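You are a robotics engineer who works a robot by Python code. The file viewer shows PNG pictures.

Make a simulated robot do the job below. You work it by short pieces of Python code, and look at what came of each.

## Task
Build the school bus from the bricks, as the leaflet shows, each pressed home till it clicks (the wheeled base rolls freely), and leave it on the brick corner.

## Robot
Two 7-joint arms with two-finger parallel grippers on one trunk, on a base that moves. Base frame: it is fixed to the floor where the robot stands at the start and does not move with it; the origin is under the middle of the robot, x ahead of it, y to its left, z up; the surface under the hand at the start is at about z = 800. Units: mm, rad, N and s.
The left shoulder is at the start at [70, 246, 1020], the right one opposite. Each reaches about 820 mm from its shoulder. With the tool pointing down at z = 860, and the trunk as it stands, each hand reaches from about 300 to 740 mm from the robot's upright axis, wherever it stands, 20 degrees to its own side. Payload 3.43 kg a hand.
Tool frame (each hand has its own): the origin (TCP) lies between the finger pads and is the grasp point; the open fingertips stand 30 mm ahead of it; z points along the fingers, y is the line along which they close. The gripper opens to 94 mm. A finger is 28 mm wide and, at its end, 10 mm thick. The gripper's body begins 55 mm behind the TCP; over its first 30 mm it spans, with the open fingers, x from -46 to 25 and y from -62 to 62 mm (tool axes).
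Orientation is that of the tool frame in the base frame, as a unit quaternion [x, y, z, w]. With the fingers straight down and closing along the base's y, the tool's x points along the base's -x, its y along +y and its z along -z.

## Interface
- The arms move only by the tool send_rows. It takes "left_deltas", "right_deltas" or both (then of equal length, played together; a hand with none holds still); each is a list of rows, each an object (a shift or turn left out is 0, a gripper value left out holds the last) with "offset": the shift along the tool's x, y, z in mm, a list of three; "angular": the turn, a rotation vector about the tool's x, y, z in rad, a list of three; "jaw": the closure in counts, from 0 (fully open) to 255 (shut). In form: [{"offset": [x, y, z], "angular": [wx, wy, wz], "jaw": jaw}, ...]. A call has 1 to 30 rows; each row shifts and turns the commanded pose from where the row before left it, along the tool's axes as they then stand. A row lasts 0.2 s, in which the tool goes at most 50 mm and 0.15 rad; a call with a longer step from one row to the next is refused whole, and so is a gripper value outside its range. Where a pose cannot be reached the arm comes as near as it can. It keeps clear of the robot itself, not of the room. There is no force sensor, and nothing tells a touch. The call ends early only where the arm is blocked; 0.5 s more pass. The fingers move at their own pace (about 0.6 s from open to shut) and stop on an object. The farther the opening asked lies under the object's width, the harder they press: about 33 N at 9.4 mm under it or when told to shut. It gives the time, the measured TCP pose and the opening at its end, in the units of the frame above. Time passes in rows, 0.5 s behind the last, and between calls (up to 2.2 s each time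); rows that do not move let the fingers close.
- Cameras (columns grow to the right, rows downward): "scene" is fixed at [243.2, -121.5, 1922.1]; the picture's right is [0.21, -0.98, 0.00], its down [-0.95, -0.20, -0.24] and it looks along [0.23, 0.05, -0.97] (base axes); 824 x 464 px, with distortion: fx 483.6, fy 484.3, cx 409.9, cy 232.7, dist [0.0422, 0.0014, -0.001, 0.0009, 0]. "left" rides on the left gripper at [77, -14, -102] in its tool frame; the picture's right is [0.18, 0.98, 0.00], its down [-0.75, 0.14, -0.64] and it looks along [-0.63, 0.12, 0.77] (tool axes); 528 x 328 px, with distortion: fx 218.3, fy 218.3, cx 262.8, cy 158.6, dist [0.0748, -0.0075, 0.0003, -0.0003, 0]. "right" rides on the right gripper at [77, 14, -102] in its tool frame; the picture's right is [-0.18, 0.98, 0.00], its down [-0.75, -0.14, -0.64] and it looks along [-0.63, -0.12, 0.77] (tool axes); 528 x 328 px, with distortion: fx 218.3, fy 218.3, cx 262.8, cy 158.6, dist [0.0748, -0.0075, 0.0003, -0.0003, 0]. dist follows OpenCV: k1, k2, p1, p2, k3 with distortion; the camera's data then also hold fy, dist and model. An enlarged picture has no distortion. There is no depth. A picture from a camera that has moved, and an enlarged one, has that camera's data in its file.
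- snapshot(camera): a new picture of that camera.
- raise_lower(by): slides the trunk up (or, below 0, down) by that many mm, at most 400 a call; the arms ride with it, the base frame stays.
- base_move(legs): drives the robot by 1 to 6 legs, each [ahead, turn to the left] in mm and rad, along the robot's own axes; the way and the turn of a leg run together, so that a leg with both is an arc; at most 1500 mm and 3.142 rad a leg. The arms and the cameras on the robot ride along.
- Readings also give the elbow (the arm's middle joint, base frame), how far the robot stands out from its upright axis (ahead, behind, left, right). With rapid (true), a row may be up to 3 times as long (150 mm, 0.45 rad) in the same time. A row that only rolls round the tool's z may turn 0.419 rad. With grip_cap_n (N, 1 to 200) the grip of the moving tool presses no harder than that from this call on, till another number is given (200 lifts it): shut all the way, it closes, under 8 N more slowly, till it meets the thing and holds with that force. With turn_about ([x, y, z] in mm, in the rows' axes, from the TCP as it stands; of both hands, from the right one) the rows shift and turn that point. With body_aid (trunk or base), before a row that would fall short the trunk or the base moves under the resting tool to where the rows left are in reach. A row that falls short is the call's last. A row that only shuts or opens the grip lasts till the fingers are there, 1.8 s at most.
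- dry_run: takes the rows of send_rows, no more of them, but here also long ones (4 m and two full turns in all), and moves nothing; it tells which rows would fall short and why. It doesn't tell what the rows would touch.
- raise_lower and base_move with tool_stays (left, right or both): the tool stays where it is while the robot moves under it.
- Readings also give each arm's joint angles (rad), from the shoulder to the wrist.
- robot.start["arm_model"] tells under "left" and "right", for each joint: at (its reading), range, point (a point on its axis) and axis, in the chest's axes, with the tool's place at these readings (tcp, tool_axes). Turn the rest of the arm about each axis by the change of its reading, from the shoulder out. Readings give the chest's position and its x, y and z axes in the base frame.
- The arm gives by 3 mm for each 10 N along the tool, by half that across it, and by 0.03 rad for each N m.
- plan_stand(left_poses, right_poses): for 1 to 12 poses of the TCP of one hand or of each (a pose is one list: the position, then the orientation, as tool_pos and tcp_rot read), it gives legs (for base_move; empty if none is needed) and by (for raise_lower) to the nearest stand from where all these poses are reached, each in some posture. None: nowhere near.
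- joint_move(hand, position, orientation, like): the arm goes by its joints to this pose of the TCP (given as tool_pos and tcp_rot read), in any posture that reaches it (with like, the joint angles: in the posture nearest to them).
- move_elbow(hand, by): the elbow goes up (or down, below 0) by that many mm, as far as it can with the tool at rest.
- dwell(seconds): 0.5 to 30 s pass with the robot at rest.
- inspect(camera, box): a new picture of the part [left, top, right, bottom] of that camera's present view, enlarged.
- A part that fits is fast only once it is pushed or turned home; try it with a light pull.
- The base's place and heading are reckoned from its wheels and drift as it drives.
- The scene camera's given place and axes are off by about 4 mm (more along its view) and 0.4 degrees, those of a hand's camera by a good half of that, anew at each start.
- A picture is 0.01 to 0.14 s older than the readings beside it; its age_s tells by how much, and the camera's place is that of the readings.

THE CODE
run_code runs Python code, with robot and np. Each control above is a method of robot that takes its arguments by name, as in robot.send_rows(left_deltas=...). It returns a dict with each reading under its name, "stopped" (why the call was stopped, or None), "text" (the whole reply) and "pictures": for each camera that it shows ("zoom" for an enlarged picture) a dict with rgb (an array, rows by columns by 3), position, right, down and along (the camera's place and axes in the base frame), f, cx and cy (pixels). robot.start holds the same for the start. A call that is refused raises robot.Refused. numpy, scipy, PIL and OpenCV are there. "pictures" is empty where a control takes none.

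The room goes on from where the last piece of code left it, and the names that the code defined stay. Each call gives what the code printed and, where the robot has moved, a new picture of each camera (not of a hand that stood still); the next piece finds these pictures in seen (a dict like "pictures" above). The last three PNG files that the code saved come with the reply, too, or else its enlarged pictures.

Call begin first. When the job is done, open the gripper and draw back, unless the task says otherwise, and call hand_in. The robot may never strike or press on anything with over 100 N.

Request:
begin()

```text
The code runs in /workdir/runs/start0.
time_s: 0.0
left_tool_pos: [414.5, 92.9, 1097.4]
left_tcp_rot: [0.0, 1.0, 0.0, 0.0]
left_finger_gap: 94.0
left_joint angles: [2.8, 0.393, 0.876, 1.686, 0.079, -1.857, 1.436]
left_elbow: [179.9, 337.1, 1274.8]
right_tool_pos: [464.3, -343.7, 1115.8]
right_tcp_rot: [0.0, 1.0, 0.0, 0.0]
right_finger_gap: 94.0
right_joint angles: [2.953, 0.654, 0.394, 1.503, 1.761, 2.072, 2.709]
right_elbow: [140.1, -414.1, 1247.0]
trunk travel left (down, up): [-600.0, 240.0]
robot x, y, heading: [0.3, -2.3, -0.002]
stands out: [519.0, 272.0, 412.0, 489.0]
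chest position: [0.6, -0.3, 1019.3]
chest axes: [[1.0, 0.0, -0.0001], [0.0, 1.0, 0.0001], [0.0001, -0.0001, 1.0]]
at 0 s; pictures: scene, right, left
```

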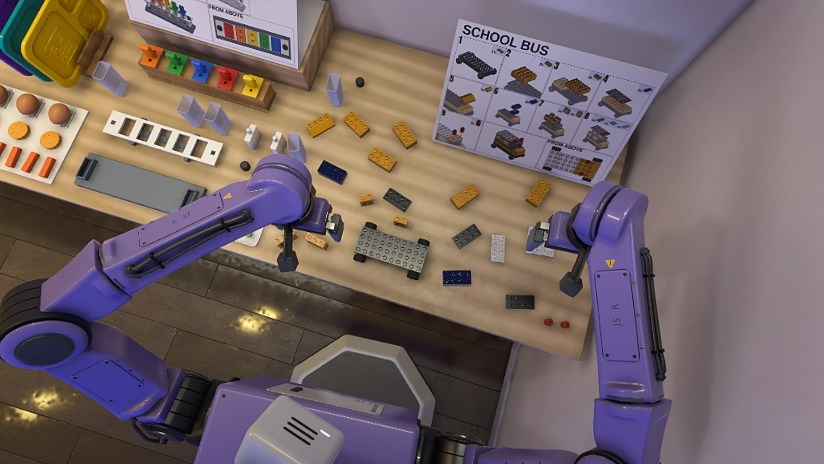

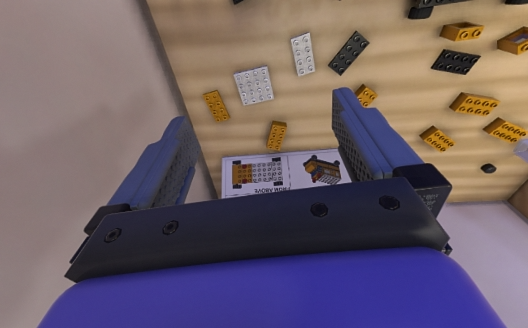

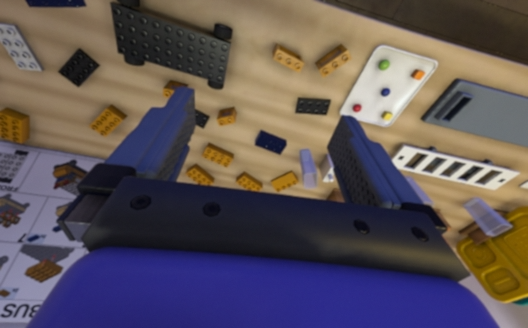

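```python
from PIL import Image
import cv2
print(robot.start.keys())
print(robot.start['arm_model'])
def save(p,name):
    Image.fromarray(p['rgb']).save(name)
r=robot.inspect(camera='scene',box=[425,10,675,190])
print(r['text'])
z=r['pictures']['zoom']; print(z['rgb'].shape, {k:v for k,v in z.items() if k!='rgb'})
save(z,'leaf.png')
```

```text
dict_keys(['stopped', 'text', 'time_s', 'left_tool_pos', 'left_tcp_rot', 'left_finger_gap', 'left_joint angles', 'left_elbow', 'right_tool_pos', 'right_tcp_rot', 'right_finger_gap', 'right_joint angles', 'right_elbow', 'trunk travel left (down, up)', 'robot x, y, heading', 'stands out', 'chest position', 'chest axes', 'pictures', 'arm_model'])
{'left': {'at': [2.80021, 0.39235, 0.87581, 1.68599, 0.07871, -1.85633, 1.43676], 'range': [[-1.15192, 2.96706], [-0.40143, 2.56563], [-2.56563, 2.56563], [0.03491, 2.51327], [-2.86234, 2.86234], [-2.86234, 2.86234], [-3.00197, 3.00197]], 'point': [[69.9, 177.2, 0.1], [69.9, 246.4, 0.1], [96.8, 279.6, 75.7], [180.3, 336.0, 254.0], [262.6, 264.7, 275.8], [413.1, 94.4, 267.1], [413.1, 94.4, 212.1]], 'axis': [[0.0, -1.0, 0.0001], [-0.9423, 0.0, 0.3347], [-0.3093, -0.3824, -0.8707], [0.6417, 0.5917, -0.4879], [-0.6616, 0.7489, 0.0381], [-0.8585, -0.1159, 0.4996], [-0.0008, 0.0005, 1.0]], 'slides': [False, False, False, False, False, False, False], 'tcp': [413.2, 94.3, 77.1], 'tool_axes': [[-1.0, -0.0006, -0.0008], [-0.0006, 1.0, -0.0005], [0.0008, -0.0005, -1.0]]}, 'right': {'at': [2.95327, 0.65502, 0.39497, 1.5029, 1.76121, 2.07188, 2.7084], 'range': [[-1.15192, 2.96706], [-0.40143, 2.56563], [-2.56563, 2.56563], [0.03491, 2.51327], [-2.86234, 2.86234], [-2.86234, 2.86234], [-3.00197, 3.00197]], 'point': [[69.9, -177.0, 0.1], [69.9, -246.2, 0.1], [82.8, -299.1, 67.8], [141.0, -413.5, 227.4],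 [246.1, -404.0, 262.1], [464.1, -344.1, 287.2], [464.1, -344.1, 232.2]], 'axis': [[0.0, -1.0, 0.0001], [0.9823, 0.0, -0.1871], [0.1484, -0.6091, 0.7791], [-0.2727, 0.732, 0.6243], [0.9585, 0.2631, 0.1102], [0.3637, 0.7859, -0.5001], [0.0002, -0.0001, -1.0]], 'slides': [False, False, False, False, False, False, False], 'tcp': [464.1, -344.2, 97.2], 'tool_axes': [[-1.0, 0.0001, -0.0002], [0.0001, 1.0, -0.0001], [0.0002, -0.0001, -1.0]]}}
2.58 times; it has an f, cx and cy of its own
(460, 824, 3) {'position': array([ 243.2, -121.5, 1922.1]), 'right': array([ 0.2074, -0.9783,  0.    ]), 'down': array([-0.95  , -0.2014, -0.2387]), 'along': array([ 0.2335,  0.0495, -0.9711]), 'f': 1248.0, 'cx': 55.6, 'cy': 567.9, 'age_s': 0.053}
at 0 s; pictures: leaf.png
```

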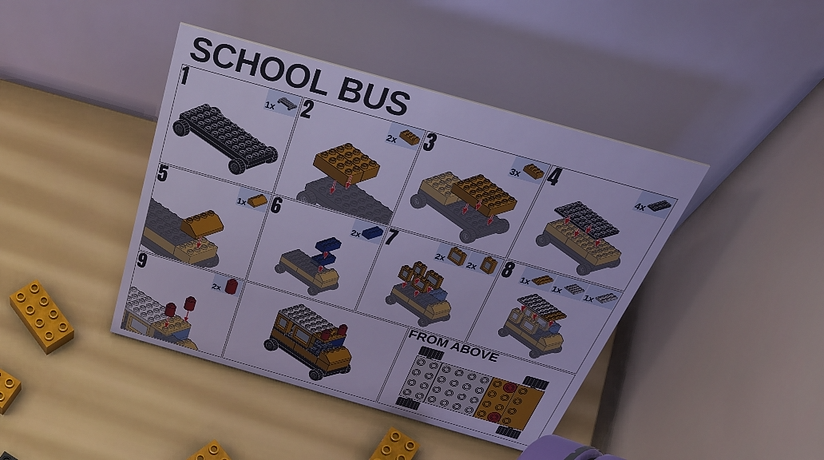

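```python
def zoom(cam,box,name=None):
    r=robot.inspect(camera=cam,box=list(map(float,box)))
    z=r['pictures']['zoom']
    if name: save(z,name)
    return z
zoom('scene',[445,30,555,92],'a.png')
zoom('scene',[535,50,660,120],'b.png')
zoom('scene',[435,68,545,130],'c.png')
```

```text
at 0 s; pictures: a.png, b.png, c.png
```

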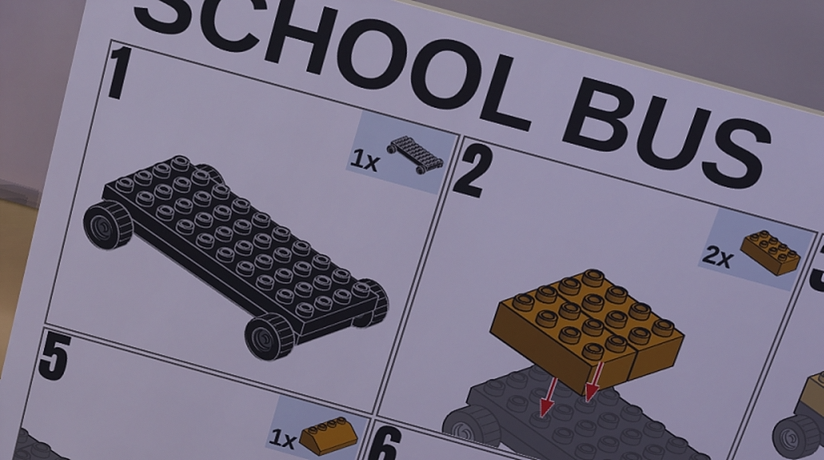

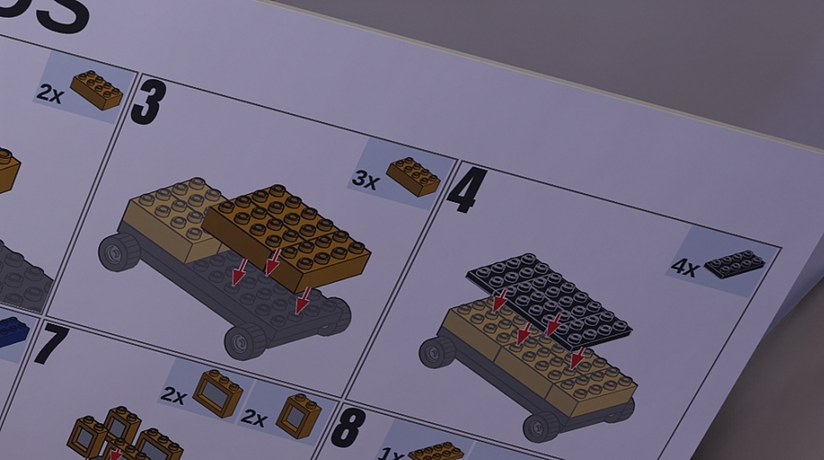

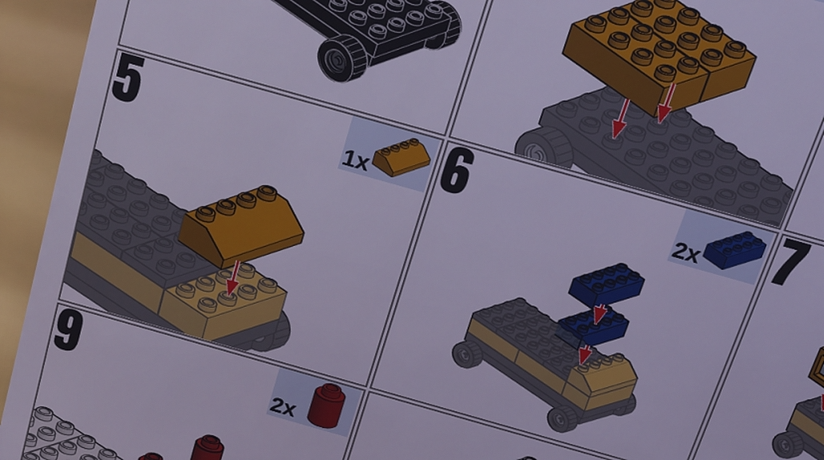

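```python
zoom('scene',[530,95,630,155],'a.png')
zoom('scene',[430,105,540,165],'b.png')
zoom('scene',[525,130,625,190],'c.png')
```

```text
at 0 s; pictures: a.png, b.png, c.png
```

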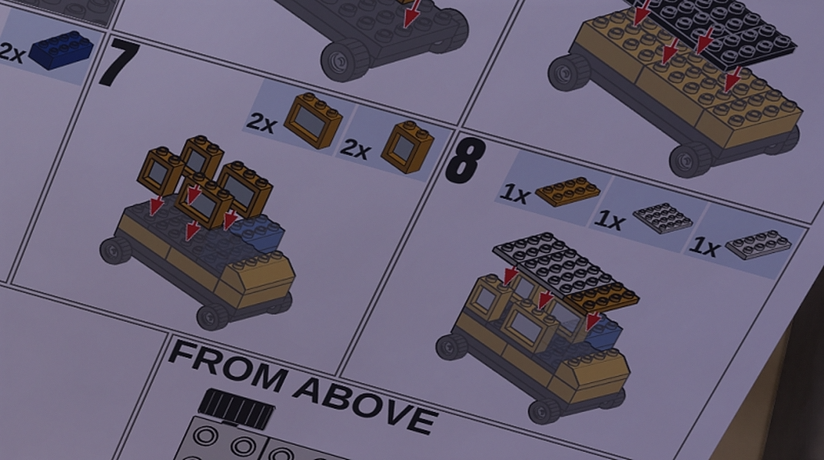

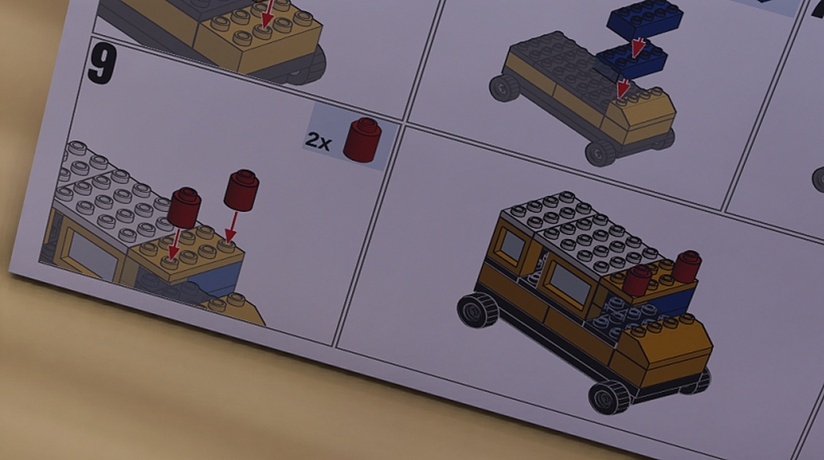

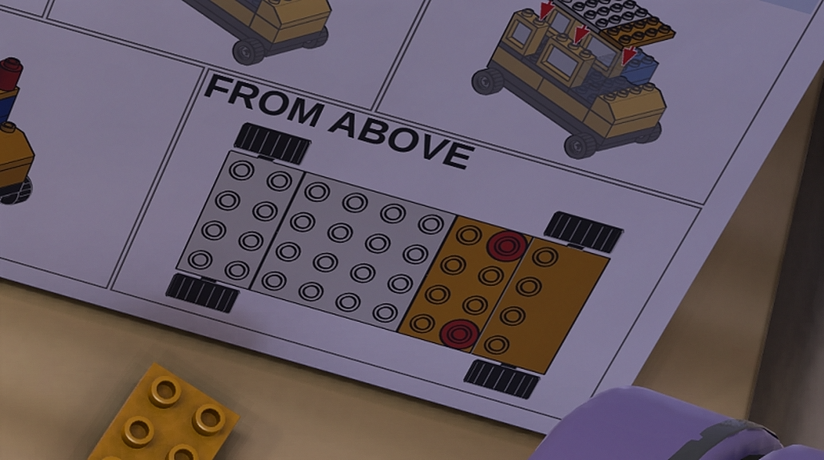

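```python
zoom('scene',[270,100,450,200],'a.png')
zoom('scene',[260,185,460,295],'b.png')
zoom('scene',[400,170,660,340],'c.png')
```

```text
at 0 s; pictures: a.png, b.png, c.png
```

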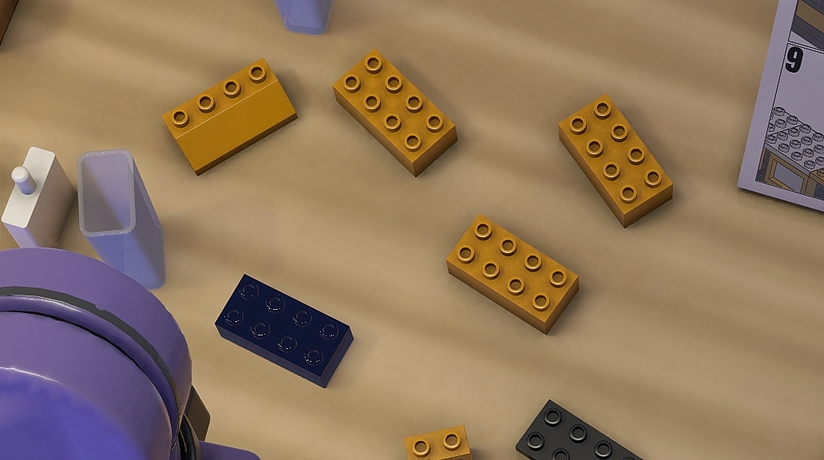

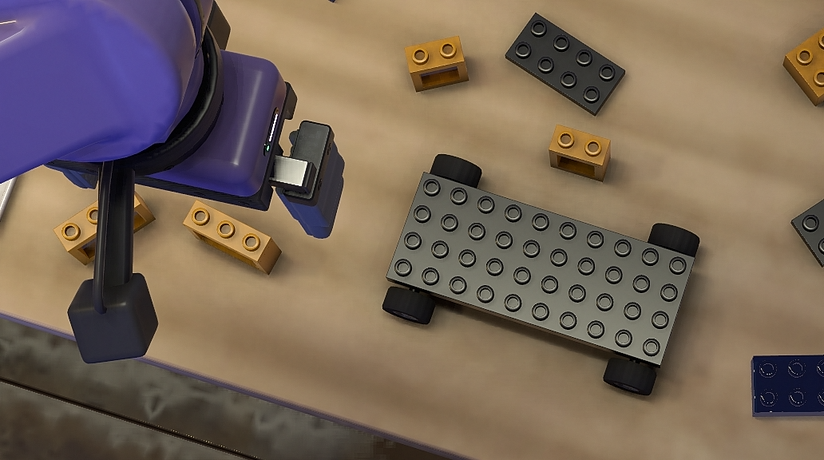

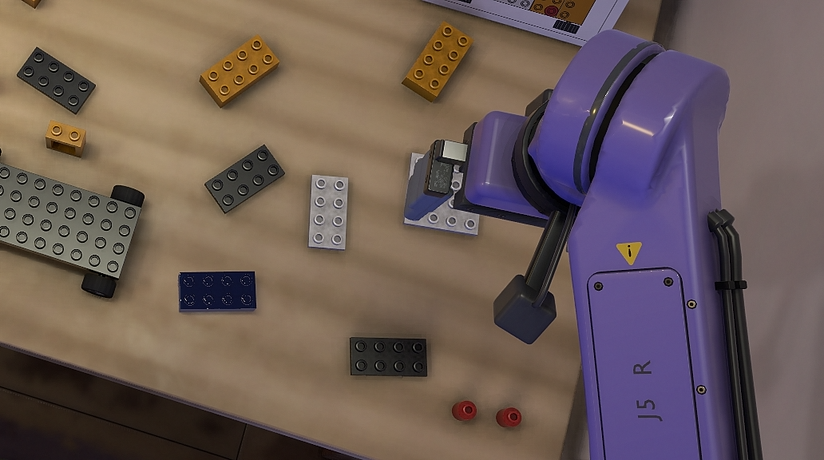

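```python
from scipy.spatial.transform import Rotation as Rot
print({k:(v if k!='rgb' else v.shape) for k,v in robot.start['pictures']['scene'].items()})
print({k:(v if k!='rgb' else v.shape) for k,v in robot.start['pictures']['left'].items()})
def camR(p):
    R=np.array([p['right'],p['down'],p['along']],float)
    u,s,vt=np.linalg.svd(R); return u@vt
def camK(p):
    return np.array([[p['f'],0,p['cx']],[0,p.get('fy',p['f']),p['cy']],[0,0,1.]])
def camD(p):
    return np.array(p.get('dist',[0,0,0,0,0]),float)
def ray(p,uv):
    uv=np.array(uv,float).reshape(-1,1,2)
    n=cv2.undistortPoints(uv,camK(p),camD(p)).reshape(-1,2)
    d=np.c_[n,np.ones(len(n))]@camR(p)
    return d/np.linalg.norm(d,axis=1,keepdims=True)
def bp(p,uv,z):
    d=ray(p,uv); o=np.array(p['position'],float)
    t=(z-o[2])/d[:,2]
    return o+d*t[:,None]
def proj(p,X):
    X=np.array(X,float).reshape(-1,3)
    Xc=(X-np.array(p['position'],float))@camR(p).T
    uv,_=cv2.projectPoints(Xc,np.zeros(3),np.zeros(3),camK(p),camD(p))
    return uv.reshape(-1,2)
S0=robot.start['pictures']['scene']
# leaflet rectification
corn=np.array([[459,18],[668,73],[603,191],[431,140]],float)
zs=[]
for bx in ([425,10,562,87],[535,30,672,107],[420,70,557,147],[535,85,672,162],[420,115,557,192],[520,125,657,202]):
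    zs.append(zoom('scene',bx))
dirs=ray(S0,corn)
def leafwarp(x0,y0,x1,y1,W=1400):
    # leaflet units 0..1
    Hh=int(W*(y1-y0)/(x1-x0)*0.707)
    out=np.zeros((Hh,W,3),np.uint8); wsum=np.zeros((Hh,W))
    for z in zs:
        uv=proj(z,np.array(S0['position'])+dirs*1000)
        src=np.array([[0,0],[1,0],[1,1],[0,1]],float)
        src=(src-[x0,y0])/[x1-x0,y1-y0]*[W,Hh]
        Hm=cv2.getPerspectiveTransform(uv.astype(np.float32),src.astype(np.float32))
        im=cv2.warpPerspective(z['rgb'],Hm,(W,Hh),flags=cv2.INTER_CUBIC)
        m=np.zeros(z['rgb'].shape[:2],np.uint8); m[2:-2,2:-2]=1
        dt=cv2.distanceTransform(m,cv2.DIST_L2,3)
        w=cv2.warpPerspective(dt,Hm,(W,Hh))
        sel=w>wsum; out[sel]=im[sel]; wsum=np.maximum(w,wsum)
    return np.clip(255*(out/255.)**0.7*1.15,0,255).astype(np.uint8)
Image.fromarray(leafwarp(0,0.1,0.52,0.7)).save('a.png')
Image.fromarray(leafwarp(0.48,0.1,1,0.7)).save('b.png')
Image.fromarray(leafwarp(0,0.62,1,1,1800)).save('c.png')
```

```text
{'position': array([ 243.2, -121.5, 1922.1]), 'right': array([ 0.2074, -0.9783,  0.    ]), 'down': array([-0.95  , -0.2014, -0.2387]), 'along': array([ 0.2335,  0.0495, -0.9711]), 'f': 483.6, 'cx': 409.9, 'cy': 232.7, 'fy': 484.3, 'dist': array([ 0.0422,  0.0014, -0.001 ,  0.0009,  0.    ]), 'model': 'radial', 'age_s': 0.053, 'rgb': (464, 824, 3)}
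{'position': array([ 336.7,   79.2, 1198.6]), 'right': array([-1.833e-01,  9.831e-01,  2.000e-04]), 'down': array([0.7528, 0.1403, 0.6432]), 'along': array([ 0.6322,  0.118 , -0.7658]), 'f': 218.3, 'cx': 262.8, 'cy': 158.6, 'fy': 218.3, 'dist': array([ 0.0748, -0.0075,  0.0003, -0.0003,  0.    ]), 'model': 'radial', 'age_s': 0.054, 'rgb': (328, 528, 3)}
at 0 s; pictures: a.png, b.png, c.png
```

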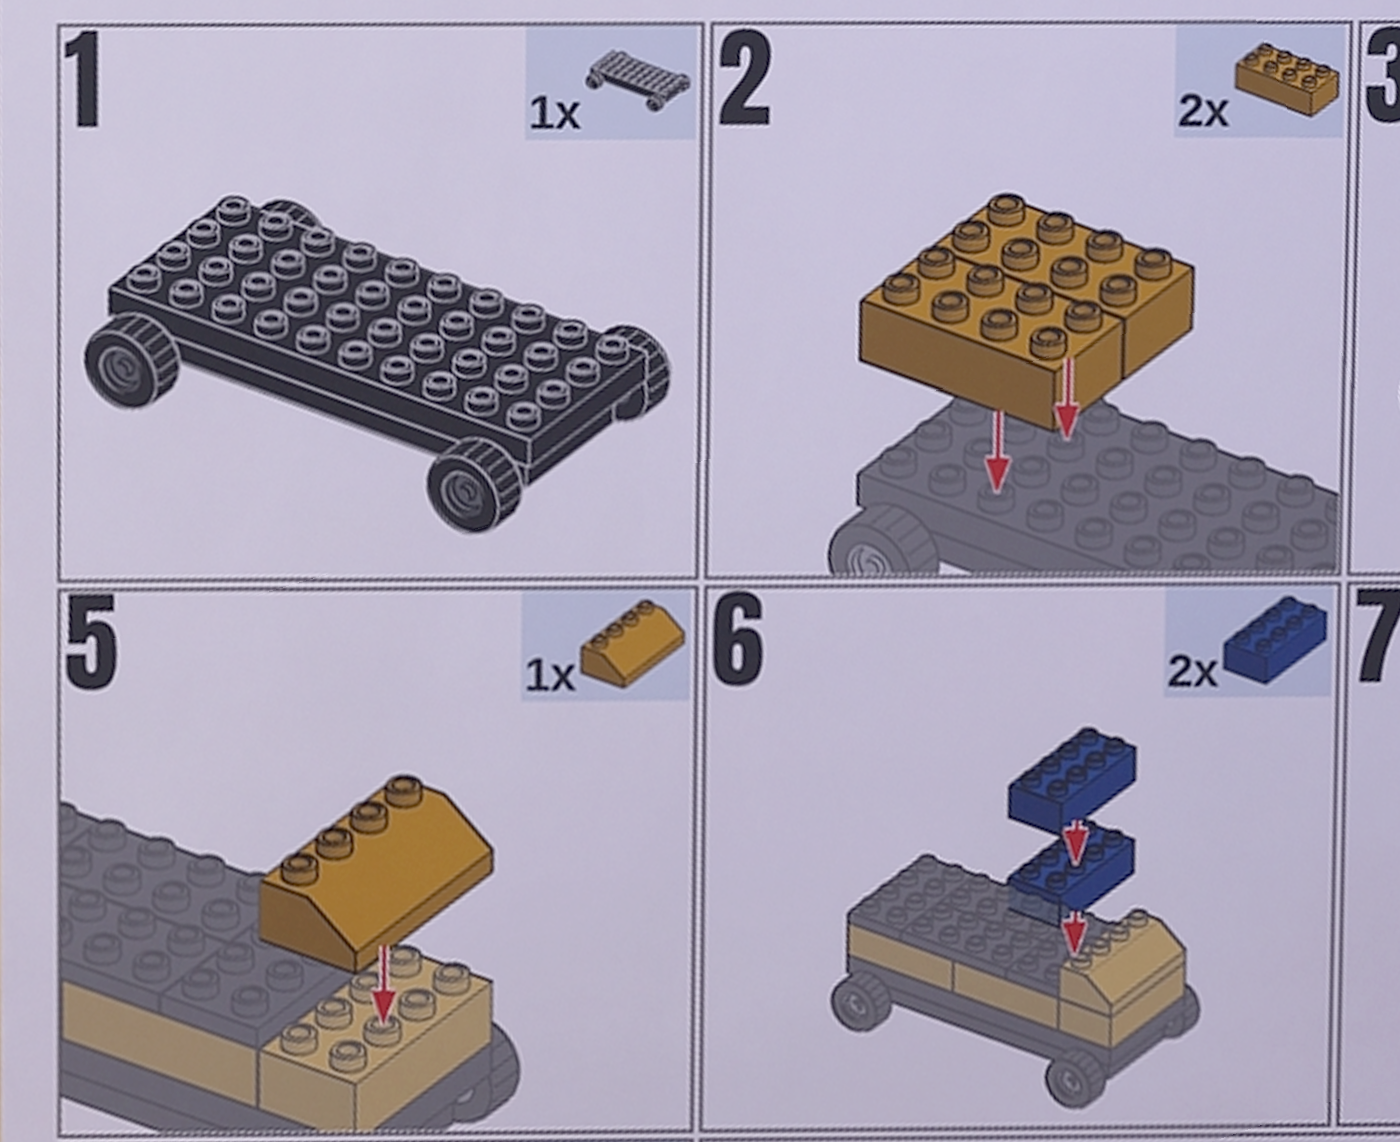

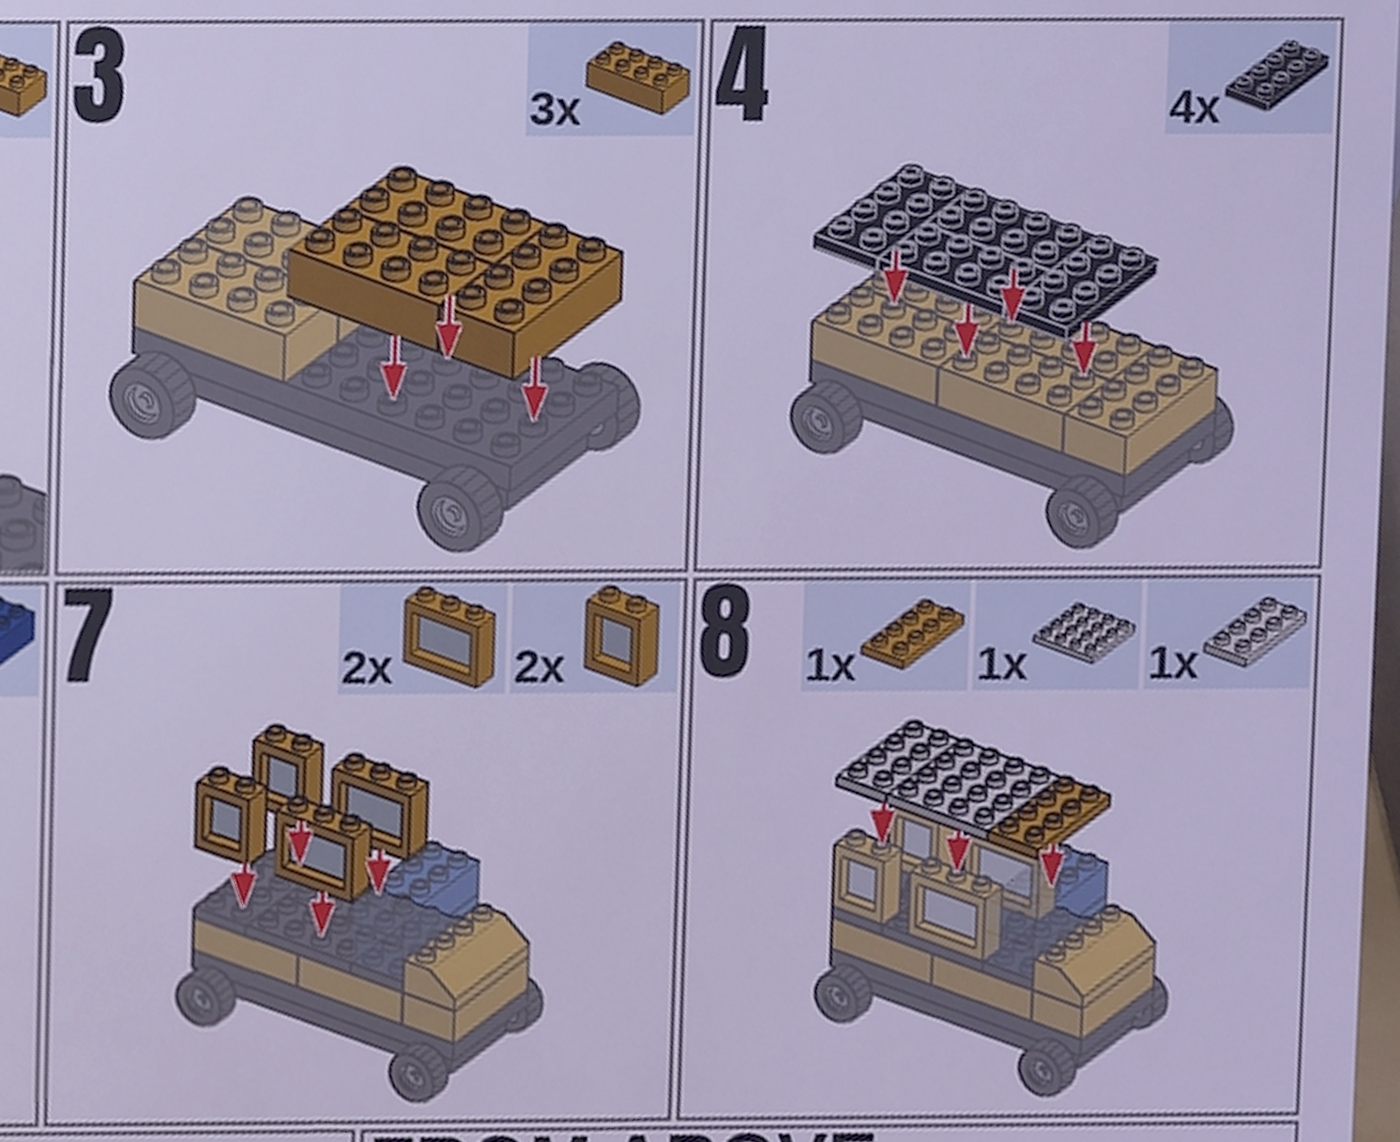

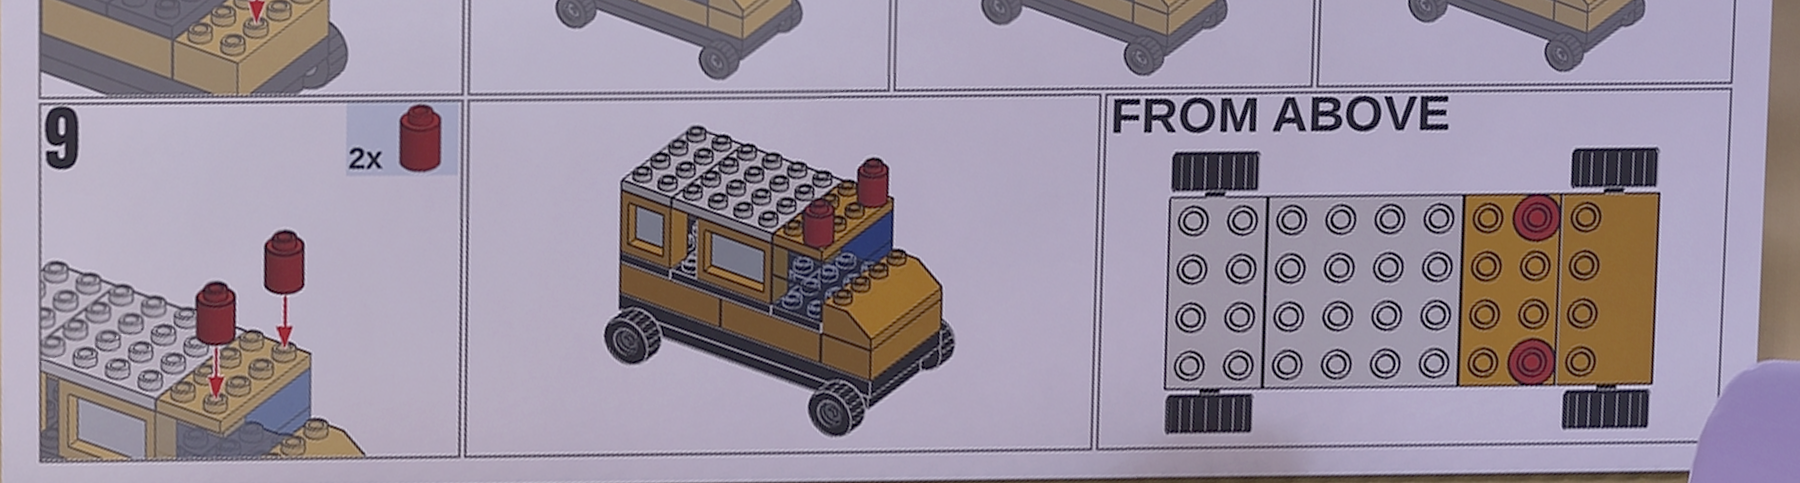

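```python
Image.fromarray(leafwarp(0.76,0.16,0.96,0.39,1300)).save('a.png')
Image.fromarray(leafwarp(0.52,0.46,0.72,0.69,1300)).save('b.png')
Image.fromarray(leafwarp(0.51,0.16,0.73,0.39,1300)).save('c.png')
```

```text
at 0 s; pictures: a.png, b.png, c.png
```

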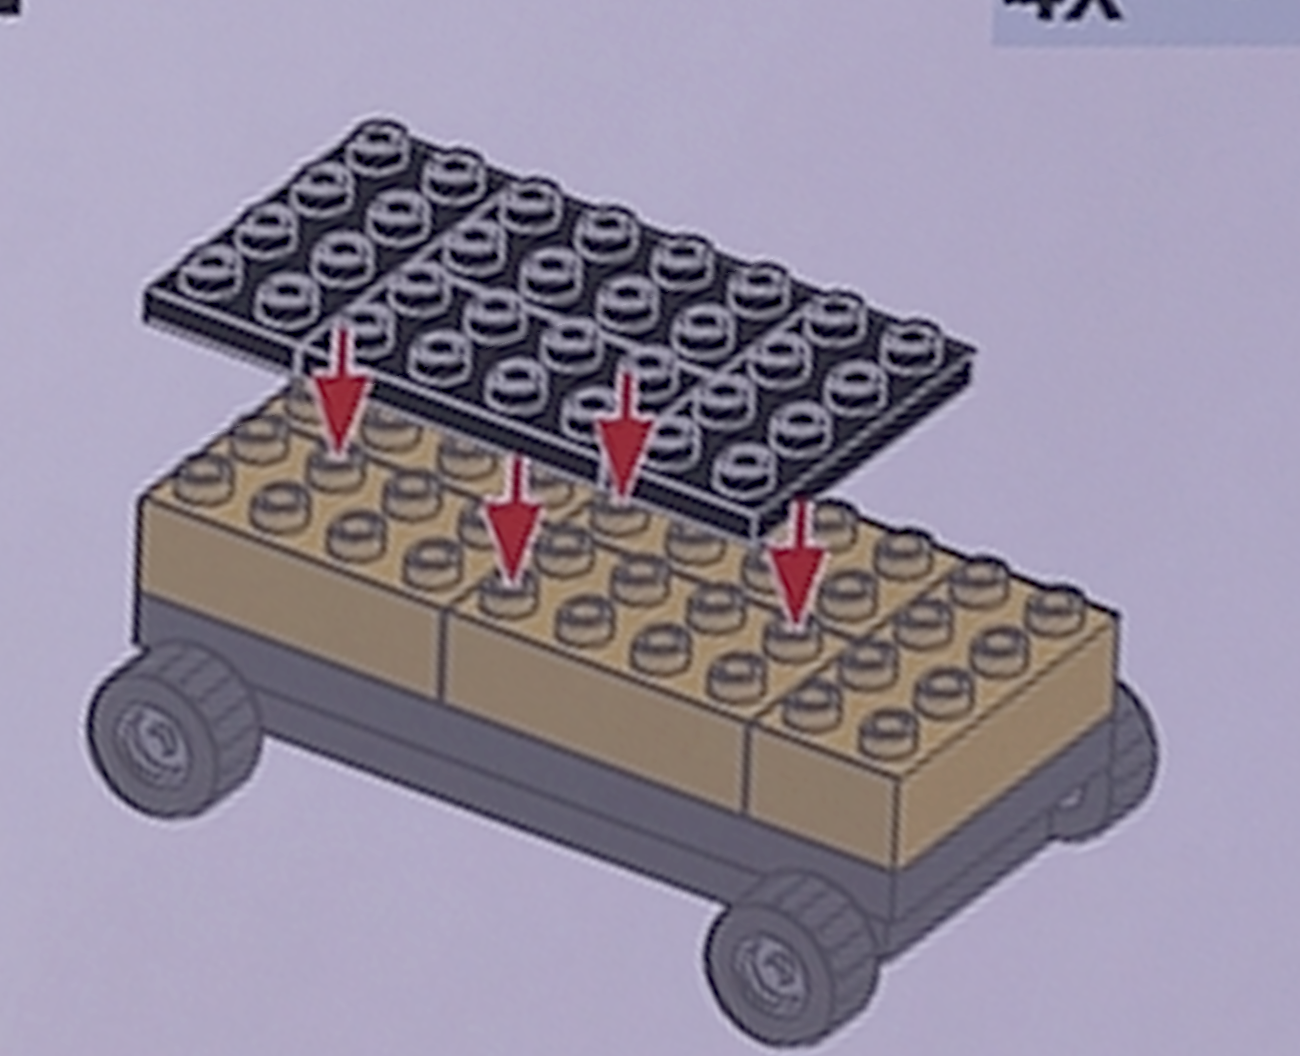

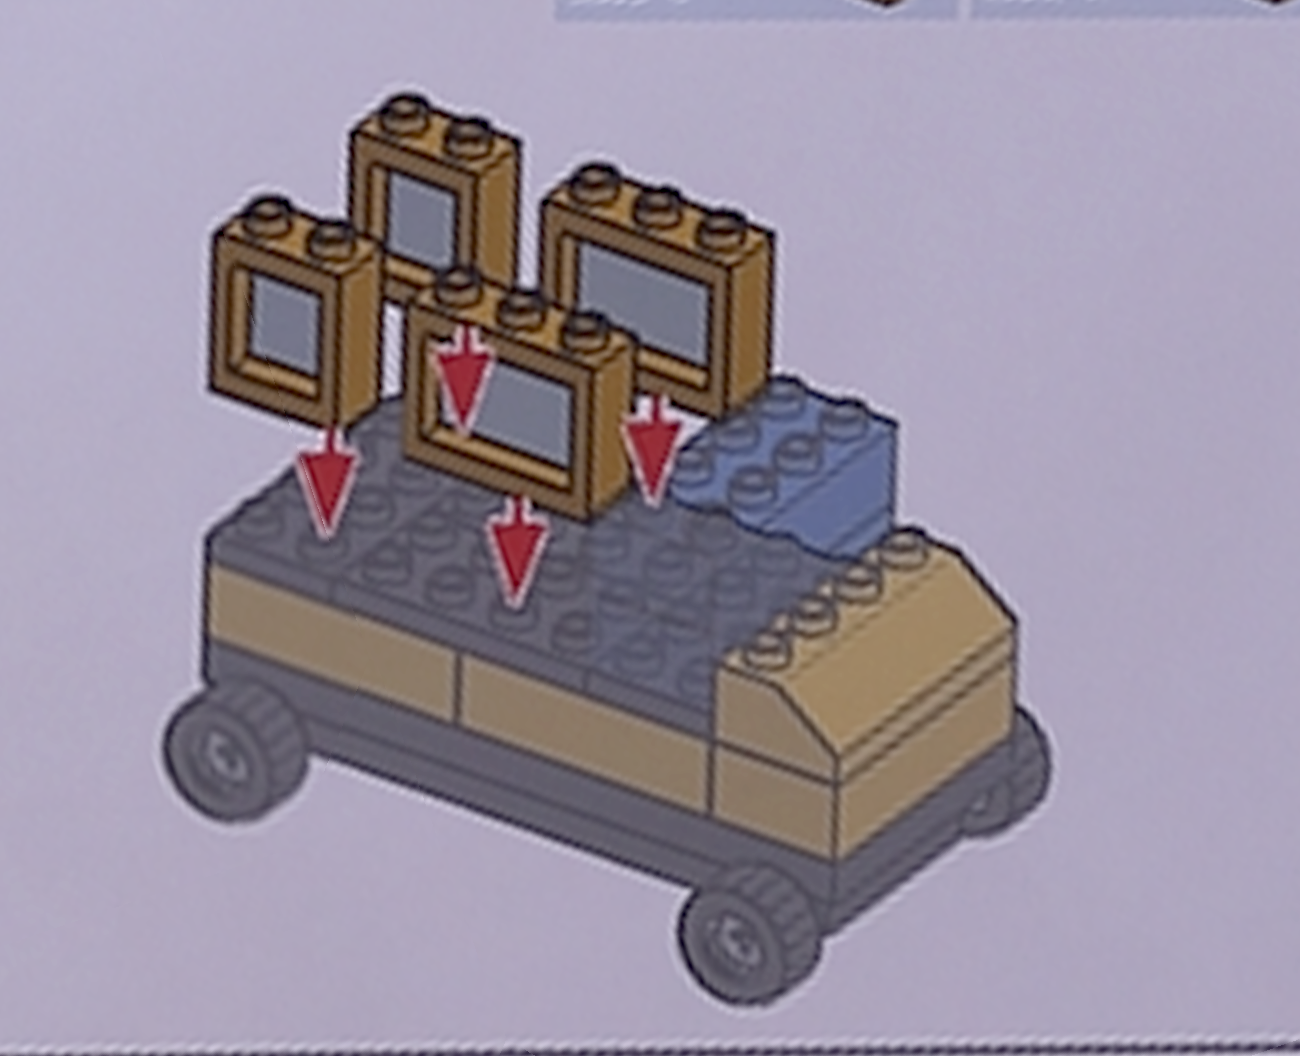

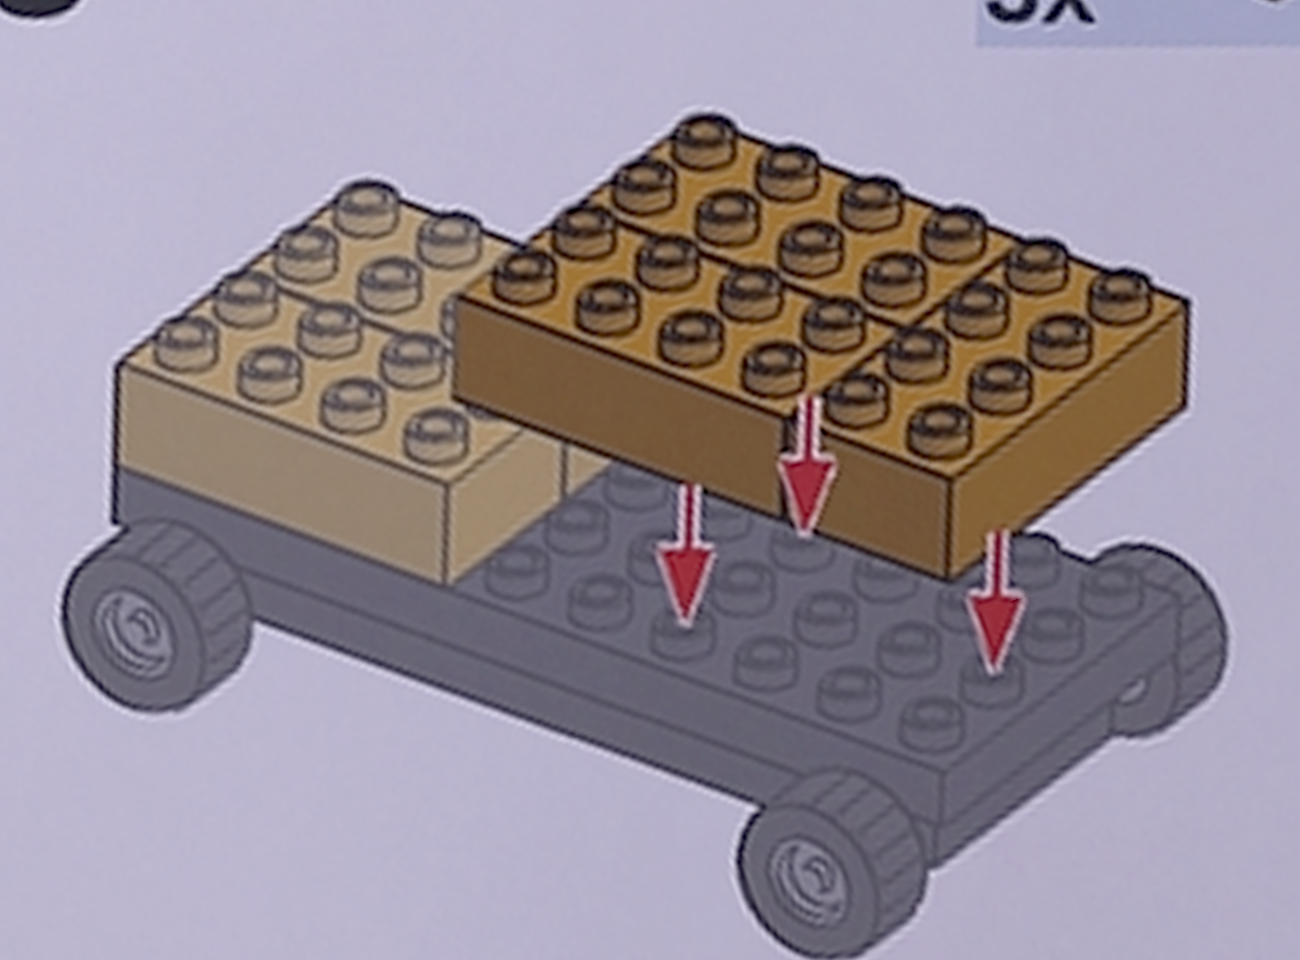

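```python
import time
np.set_printoptions(precision=2,suppress=True,linewidth=160)
pts={'slope':(320,125),'Y1':(356,124),'Y2':(404,134),'Y3':(382,159),'B1':(332,172),'w2a':(366,199),'K1':(397,200),'w2b':(400,221),'base':(392,250),'w3a':(316,240),'w3b':(285,238),'Y4':(465,196),'Y5':(539,192),'K2':(467,236),'W24':(498,248),'W44':(541,241),'B2':(457,277),'K3':(520,301),'r1':(548,322),'r2':(565,324),'tblcorner':(580,360),'leafL':(431,140),'leafR':(603,191)}
for k,v in pts.items(): print(k,bp(S0,v,815)[0])
z=zoom('scene',[340,210,450,290],'a.png')
print(z['f'],z['cx'],z['cy'])
zoom('left',[90,0,250,100],'b.png')
zoom('left',[250,30,410,130],'c.png')
```

```text
slope [732.09 210.52 815.  ]
Y1 [753.49 123.8  815.  ]
Y2 [752.16   1.38 815.  ]
Y3 [676.53  40.14 815.  ]
B1 [618.37 151.43 815.  ]
w2a [568.82  55.12 815.  ]
K1 [581.81 -18.11 815.  ]
w2b [532.44 -36.18 815.  ]
base [460.06 -32.76 815.  ]
w3a [446.44 146.8  815.  ]
w3b [436.05 218.93 815.  ]
Y4 [ 625.38 -175.6   815.  ]
Y5 [ 671.64 -346.98  815.  ]
K2 [ 529.43 -198.07  815.  ]
W24 [ 516.09 -273.93  815.  ]
W44 [ 553.38 -369.16  815.  ]
B2 [ 429.22 -192.97  815.  ]
K3 [ 405.12 -342.75  815.  ]
r1 [ 371.92 -410.94  815.  ]
r2 [ 375.55 -448.47  815.  ]
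tblcorner [ 305.3  -490.24  815.  ]
leafL [750.33 -67.19 815.  ]
leafR [ 705.07 -495.01  815.  ]
2787.3 497.8 130.3
at 0 s; pictures: a.png, b.png, c.png
```

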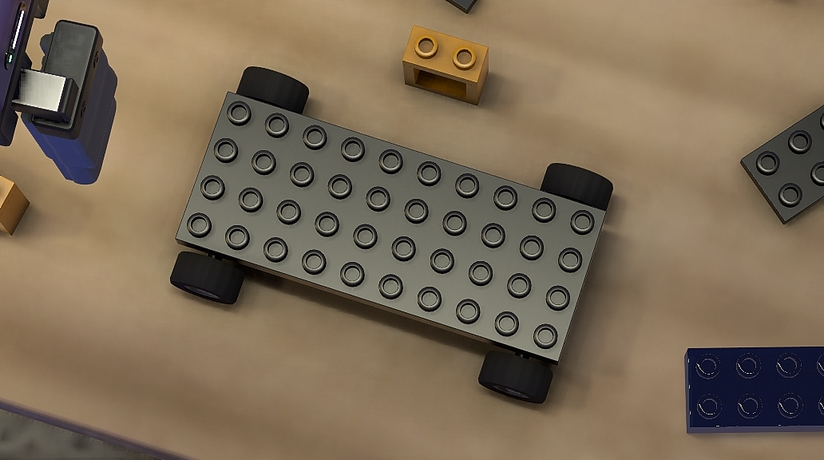

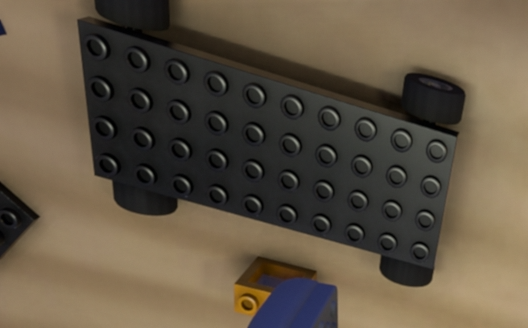

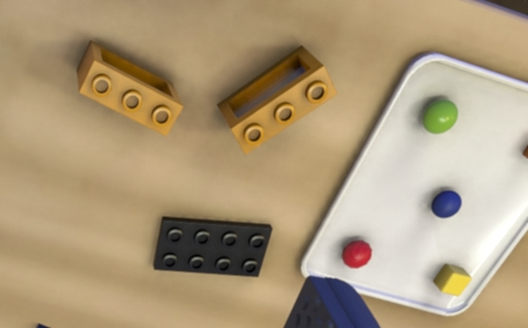

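```python
R0=np.diag([-1.,1,-1])
def Rz(a): return Rot.from_euler('z',a).as_matrix()
def Ryaw(deg): return Rz(np.radians(deg))@R0
last={'r':robot.start}
def meas(h,r=None):
    r=r or last['r']
    return np.array(r[h+'_tool_pos'],float),Rot.from_quat(r[h+'_tcp_rot']).as_matrix()
cmd={h:list(meas(h)) for h in ('left','right')}
def yawof(R):
    M=R@R0.T; return np.degrees(np.arctan2(M[1,0]-M[0,1],M[0,0]+M[1,1]))
def mkrows(p0,Ra,p1,Rb,step=40,astep=0.14,nmin=1):
    rv=Rot.from_matrix(Ra.T@Rb).as_rotvec()
    n=max(nmin,int(np.ceil(np.linalg.norm(p1-p0)/step-1e-9)),int(np.ceil(np.linalg.norm(rv)/astep-1e-9)))
    rows=[];R=Ra.copy();dR=Rot.from_rotvec(rv/n).as_matrix()
    for i in range(n):
        rows.append({'offset':(R.T@(p1-p0)/n).tolist(),'angular':(rv/n).tolist()})
        R=R@dR
    return rows
def send(h,rows,**kw):
    for i in range(0,len(rows),30):
        ch=rows[i:i+30]
        r=robot.send_rows(**{h+'_deltas':ch},**kw)
        last['r']=r
        for w in ch:
            p,R=cmd[h]
            cmd[h]=[p+R@np.array(w.get('offset',[0,0,0]),float),R@Rot.from_rotvec(w.get('angular',[0,0,0])).as_matrix()]
        if r['stopped']:
            print('STOPPED',r['text']); cmd[h]=list(meas(h)); raise RuntimeError(r['stopped'])
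    return r
def go(h,p=None,R=None,step=40,astep=0.14,hold=0,jaw=None,**kw):
    p=cmd[h][0] if p is None else np.array(p,float)
    if R is None: R=cmd[h][1]
    elif np.isscalar(R): R=Ryaw(R)
    rows=mkrows(cmd[h][0],cmd[h][1],p,R,step,astep)+[{'offset':[0,0,0]} for _ in range(hold)]
    if jaw is not None: rows[0]['jaw']=int(jaw)
    return send(h,rows,**kw)
def rep(h,tag=''):
    p,R=meas(h); pc,Rc=cmd[h]
    print(tag,h,'t=%.1f'%last['r']['time_s'],'pos',p,'yaw %.2f'%yawof(R),'err',p-pc,'rot(mrad)',1000*Rot.from_matrix(R@Rc.T).as_rotvec(),'gap',last['r'][h+'_finger_gap'])
r=go('left',[430,400,1097],0); rep('left'); print(r['text'])
r=go('right',[380,-480,1116],0); rep('right'); print(r['text'])
```

```text
left t=2.2 pos [ 427.8  403.4 1096. ] yaw 0.00 err [-2.2  3.4 -1. ] rot(mrad) [-4.  0.  0.] gap 94.0
time_s: 2.2
left_tool_pos: [427.8, 403.4, 1096.0]
left_tcp_rot: [0.0, 1.0, -0.002, 0.0]
left_finger_gap: 94.0
left_joint angles: [2.827, 1.115, 0.785, 1.623, -0.073, -2.525, 1.4]
left_elbow: [134.6, 496.5, 1150.0]
right_tool_pos: [464.4, -343.5, 1115.8]
right_tcp_rot: [0.0, 1.0, 0.0, 0.0]
right_finger_gap: 94.0
right_joint angles: [2.953, 0.653, 0.394, 1.499, 1.761, 2.075, 2.705]
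right_elbow: [139.4, -411.9, 1248.2]
left joints allow a turn about the tool's z of: [4.712, -1.745]
trunk travel left (down, up): [-600.0, 240.0]
robot x, y, heading: [0.3, -2.3, -0.002]
stands out: [520.0, 272.0, 570.0, 488.0]
chest position: [0.7, 0.2, 1019.1]
chest axes: [[1.0, 0.0, -0.0001], [0.0, 1.0, -0.0001], [0.0001, 0.0001, 1.0]]
STOPPED time_s: 3.7
left_tool_pos: [426.7, 409.9, 1095.3]
left_tcp_rot: [0.0, 1.0, -0.004, 0.001]
left_finger_gap: 94.0
left_joint angles: [2.831, 1.112, 0.782, 1.621, -0.072, -2.527, 1.4]
left_elbow: [134.4, 495.5, 1154.9]
right_tool_pos: [447.4, -358.6, 1121.2]
right_tcp_rot: [0.0, 1.0, -0.005, 0.002]
right_finger_gap: 94.0
right_joint angles: [2.957, 0.81, 0.501, 1.541, 1.539, 2.211, 2.676]
right_elbow: [135.0, -444.2, 1220.5]
right joints allow a turn about the tool's z of: [0.349, -5.585]
trunk travel left (down, up): [-600.0, 240.0]
robot x, y, heading: [0.3, -2.3, -0.002]
stands out: [503.0, 272.0, 576.0, 515.0]
chest position: [-1.3, 5.6, 1020.4]
chest axes: [[1.0, -0.0004, 0.0012], [0.0004, 1.0, -0.007], [-0.0012, 0.007, 1.0]]
stopped in row 3 (right hand): the arm was blocked; the commanded pose is now the measured one
Traceback (most recent call last):
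  File "code8", line 41, in <module>
    r=go('right',[380,-480,1116],0); rep('right'); print(r['text'])
  File "code8", line 36, in go
    return send(h,rows,**kw)
  File "code8", line 28, in send
    print('STOPPED',r['text']); cmd[h]=list(meas(h)); raise RuntimeError(r['stopped'])
                                                      ^^^^^^^^^^^^^^^^^^^^^^^^^^^^^^^^
RuntimeError: stopped in row 3 (right hand): the arm was blocked; the commanded pose is now the measured one
at 4 s; pictures: scene, right, left
```

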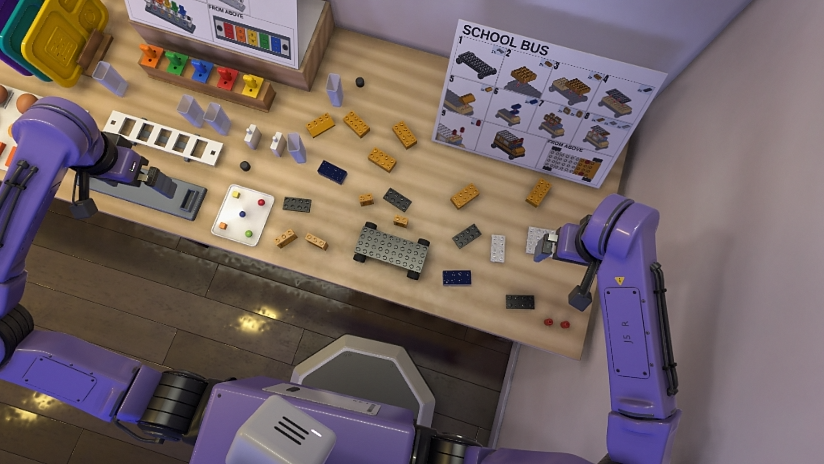

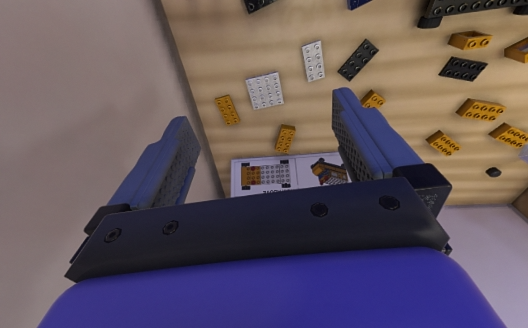

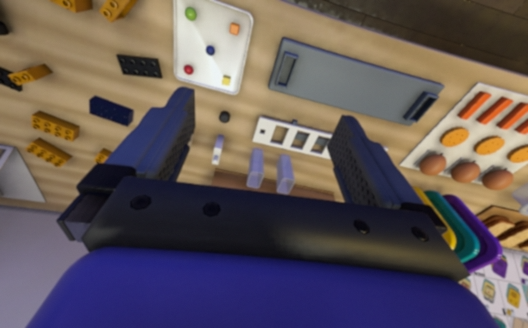

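```python
r=go('right',[455,-280,1116],0,step=20); rep('right'); print(r['text'])
S=robot.snapshot(camera='scene')['pictures']['scene']
print('wall/floor line',bp(S,[[521,345],[497,445]],0))
print('table right edge',bp(S,[[581,360],[600,270],[627,150]],800))
print('table front edge',bp(S,[[0,181],[300,270],[581,360]],800))
```

```text
STOPPED time_s: 5.1
left_tool_pos: [427.4, 406.9, 1096.6]
left_tcp_rot: [0.0, 1.0, -0.003, 0.001]
left_finger_gap: 94.0
left_joint angles: [2.831, 1.112, 0.784, 1.623, -0.073, -2.525, 1.4]
left_elbow: [136.3, 497.7, 1154.7]
right_tool_pos: [448.3, -347.8, 1121.9]
right_tcp_rot: [-0.001, 1.0, -0.002, 0.002]
right_finger_gap: 94.0
right_joint angles: [2.937, 0.801, 0.536, 1.55, 1.546, 2.211, 2.709]
right_elbow: [137.7, -446.3, 1222.9]
right joints allow a turn about the tool's z of: [0.175, -5.585]
trunk travel left (down, up): [-600.0, 240.0]
robot x, y, heading: [0.3, -2.3, -0.002]
stands out: [502.0, 272.0, 574.0, 516.0]
chest position: [-1.4, 4.8, 1020.2]
chest axes: [[1.0, 0.0003, 0.0016], [-0.0003, 1.0, -0.0042], [-0.0016, 0.0042, 1.0]]
stopped in row 2 (right hand): the arm was blocked; the commanded pose is now the measured one
Traceback (most recent call last):
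  File "code9", line 1, in <module>
    r=go('right',[455,-280,1116],0,step=20); rep('right'); print(r['text'])
  File "code8", line 36, in go
    return send(h,rows,**kw)
  File "code8", line 28, in send
    print('STOPPED',r['text']); cmd[h]=list(meas(h)); raise RuntimeError(r['stopped'])
                                                      ^^^^^^^^^^^^^^^^^^^^^^^^^^^^^^^^
RuntimeError: stopped in row 2 (right hand): the arm was blocked; the commanded pose is now the measured one
at 5 s; pictures: scene, right
```

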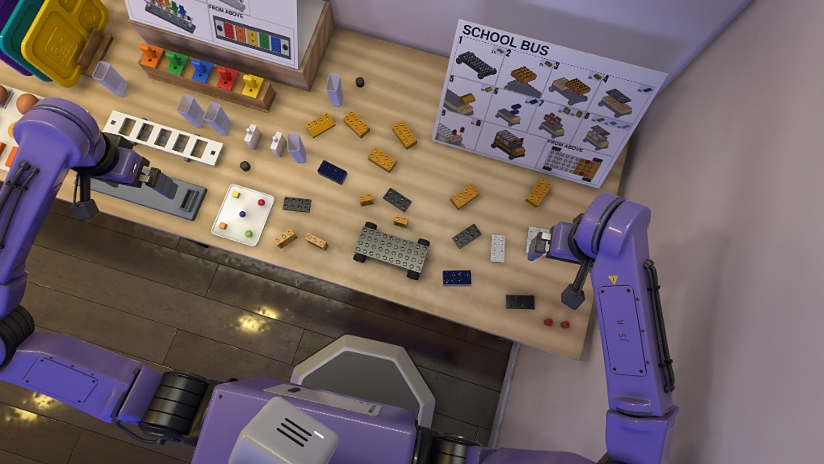

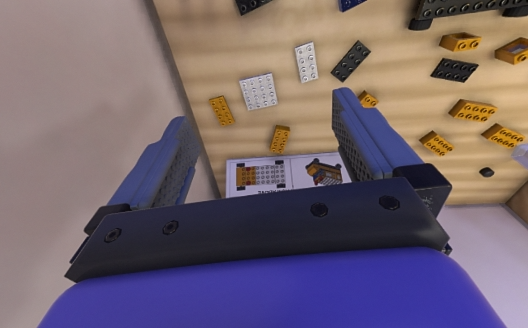

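```python
r=robot.move_elbow(hand='right',by=50); last['r']=r; print(r['text'])
S=robot.snapshot(camera='scene')['pictures']['scene']
print('wall/floor line',bp(S,[[521,345],[497,445]],0))
print('table right edge',bp(S,[[581,360],[600,270],[627,150]],800))
print('table front edge',bp(S,[[0,181],[300,270],[581,360]],800))
```

```text
time_s: 5.8
left_tool_pos: [430.7, 405.8, 1096.7]
left_tcp_rot: [-0.001, 1.0, -0.001, -0.001]
left_finger_gap: 94.0
left_joint angles: [2.829, 1.114, 0.784, 1.623, -0.075, -2.525, 1.4]
left_elbow: [138.1, 496.2, 1153.9]
right_tool_pos: [450.4, -348.7, 1119.7]
right_tcp_rot: [-0.002, 1.0, -0.001, 0.0]
right_finger_gap: 94.0
right_joint angles: [2.951, 0.787, 0.51, 1.553, 1.578, 2.19, 2.714]
right_elbow: [138.1, -441.6, 1225.7]
right hand out of reach, approached as far as the arm can: row 1
trunk travel left (down, up): [-600.0, 240.0]
robot x, y, heading: [0.5, -2.3, -0.001]
stands out: [505.0, 272.0, 571.0, 516.0]
chest position: [1.5, 2.7, 1020.1]
chest axes: [[1.0, 0.001, -0.0012], [-0.001, 1.0, -0.0019], [0.0012, 0.0019, 1.0]]
wall/floor line [[ 358.4  -534.82    0.  ]
 [ -11.64 -501.52    0.  ]]
table right edge [[ 306.61 -497.39  800.  ]
 [ 517.23 -515.69  800.  ]
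 [ 828.9  -544.42  800.  ]]
table front edge [[ 433.4   918.26  800.  ]
 [ 371.76  168.77  800.  ]
 [ 306.61 -497.39  800.  ]]
at 6 s; pictures: scene, right
```

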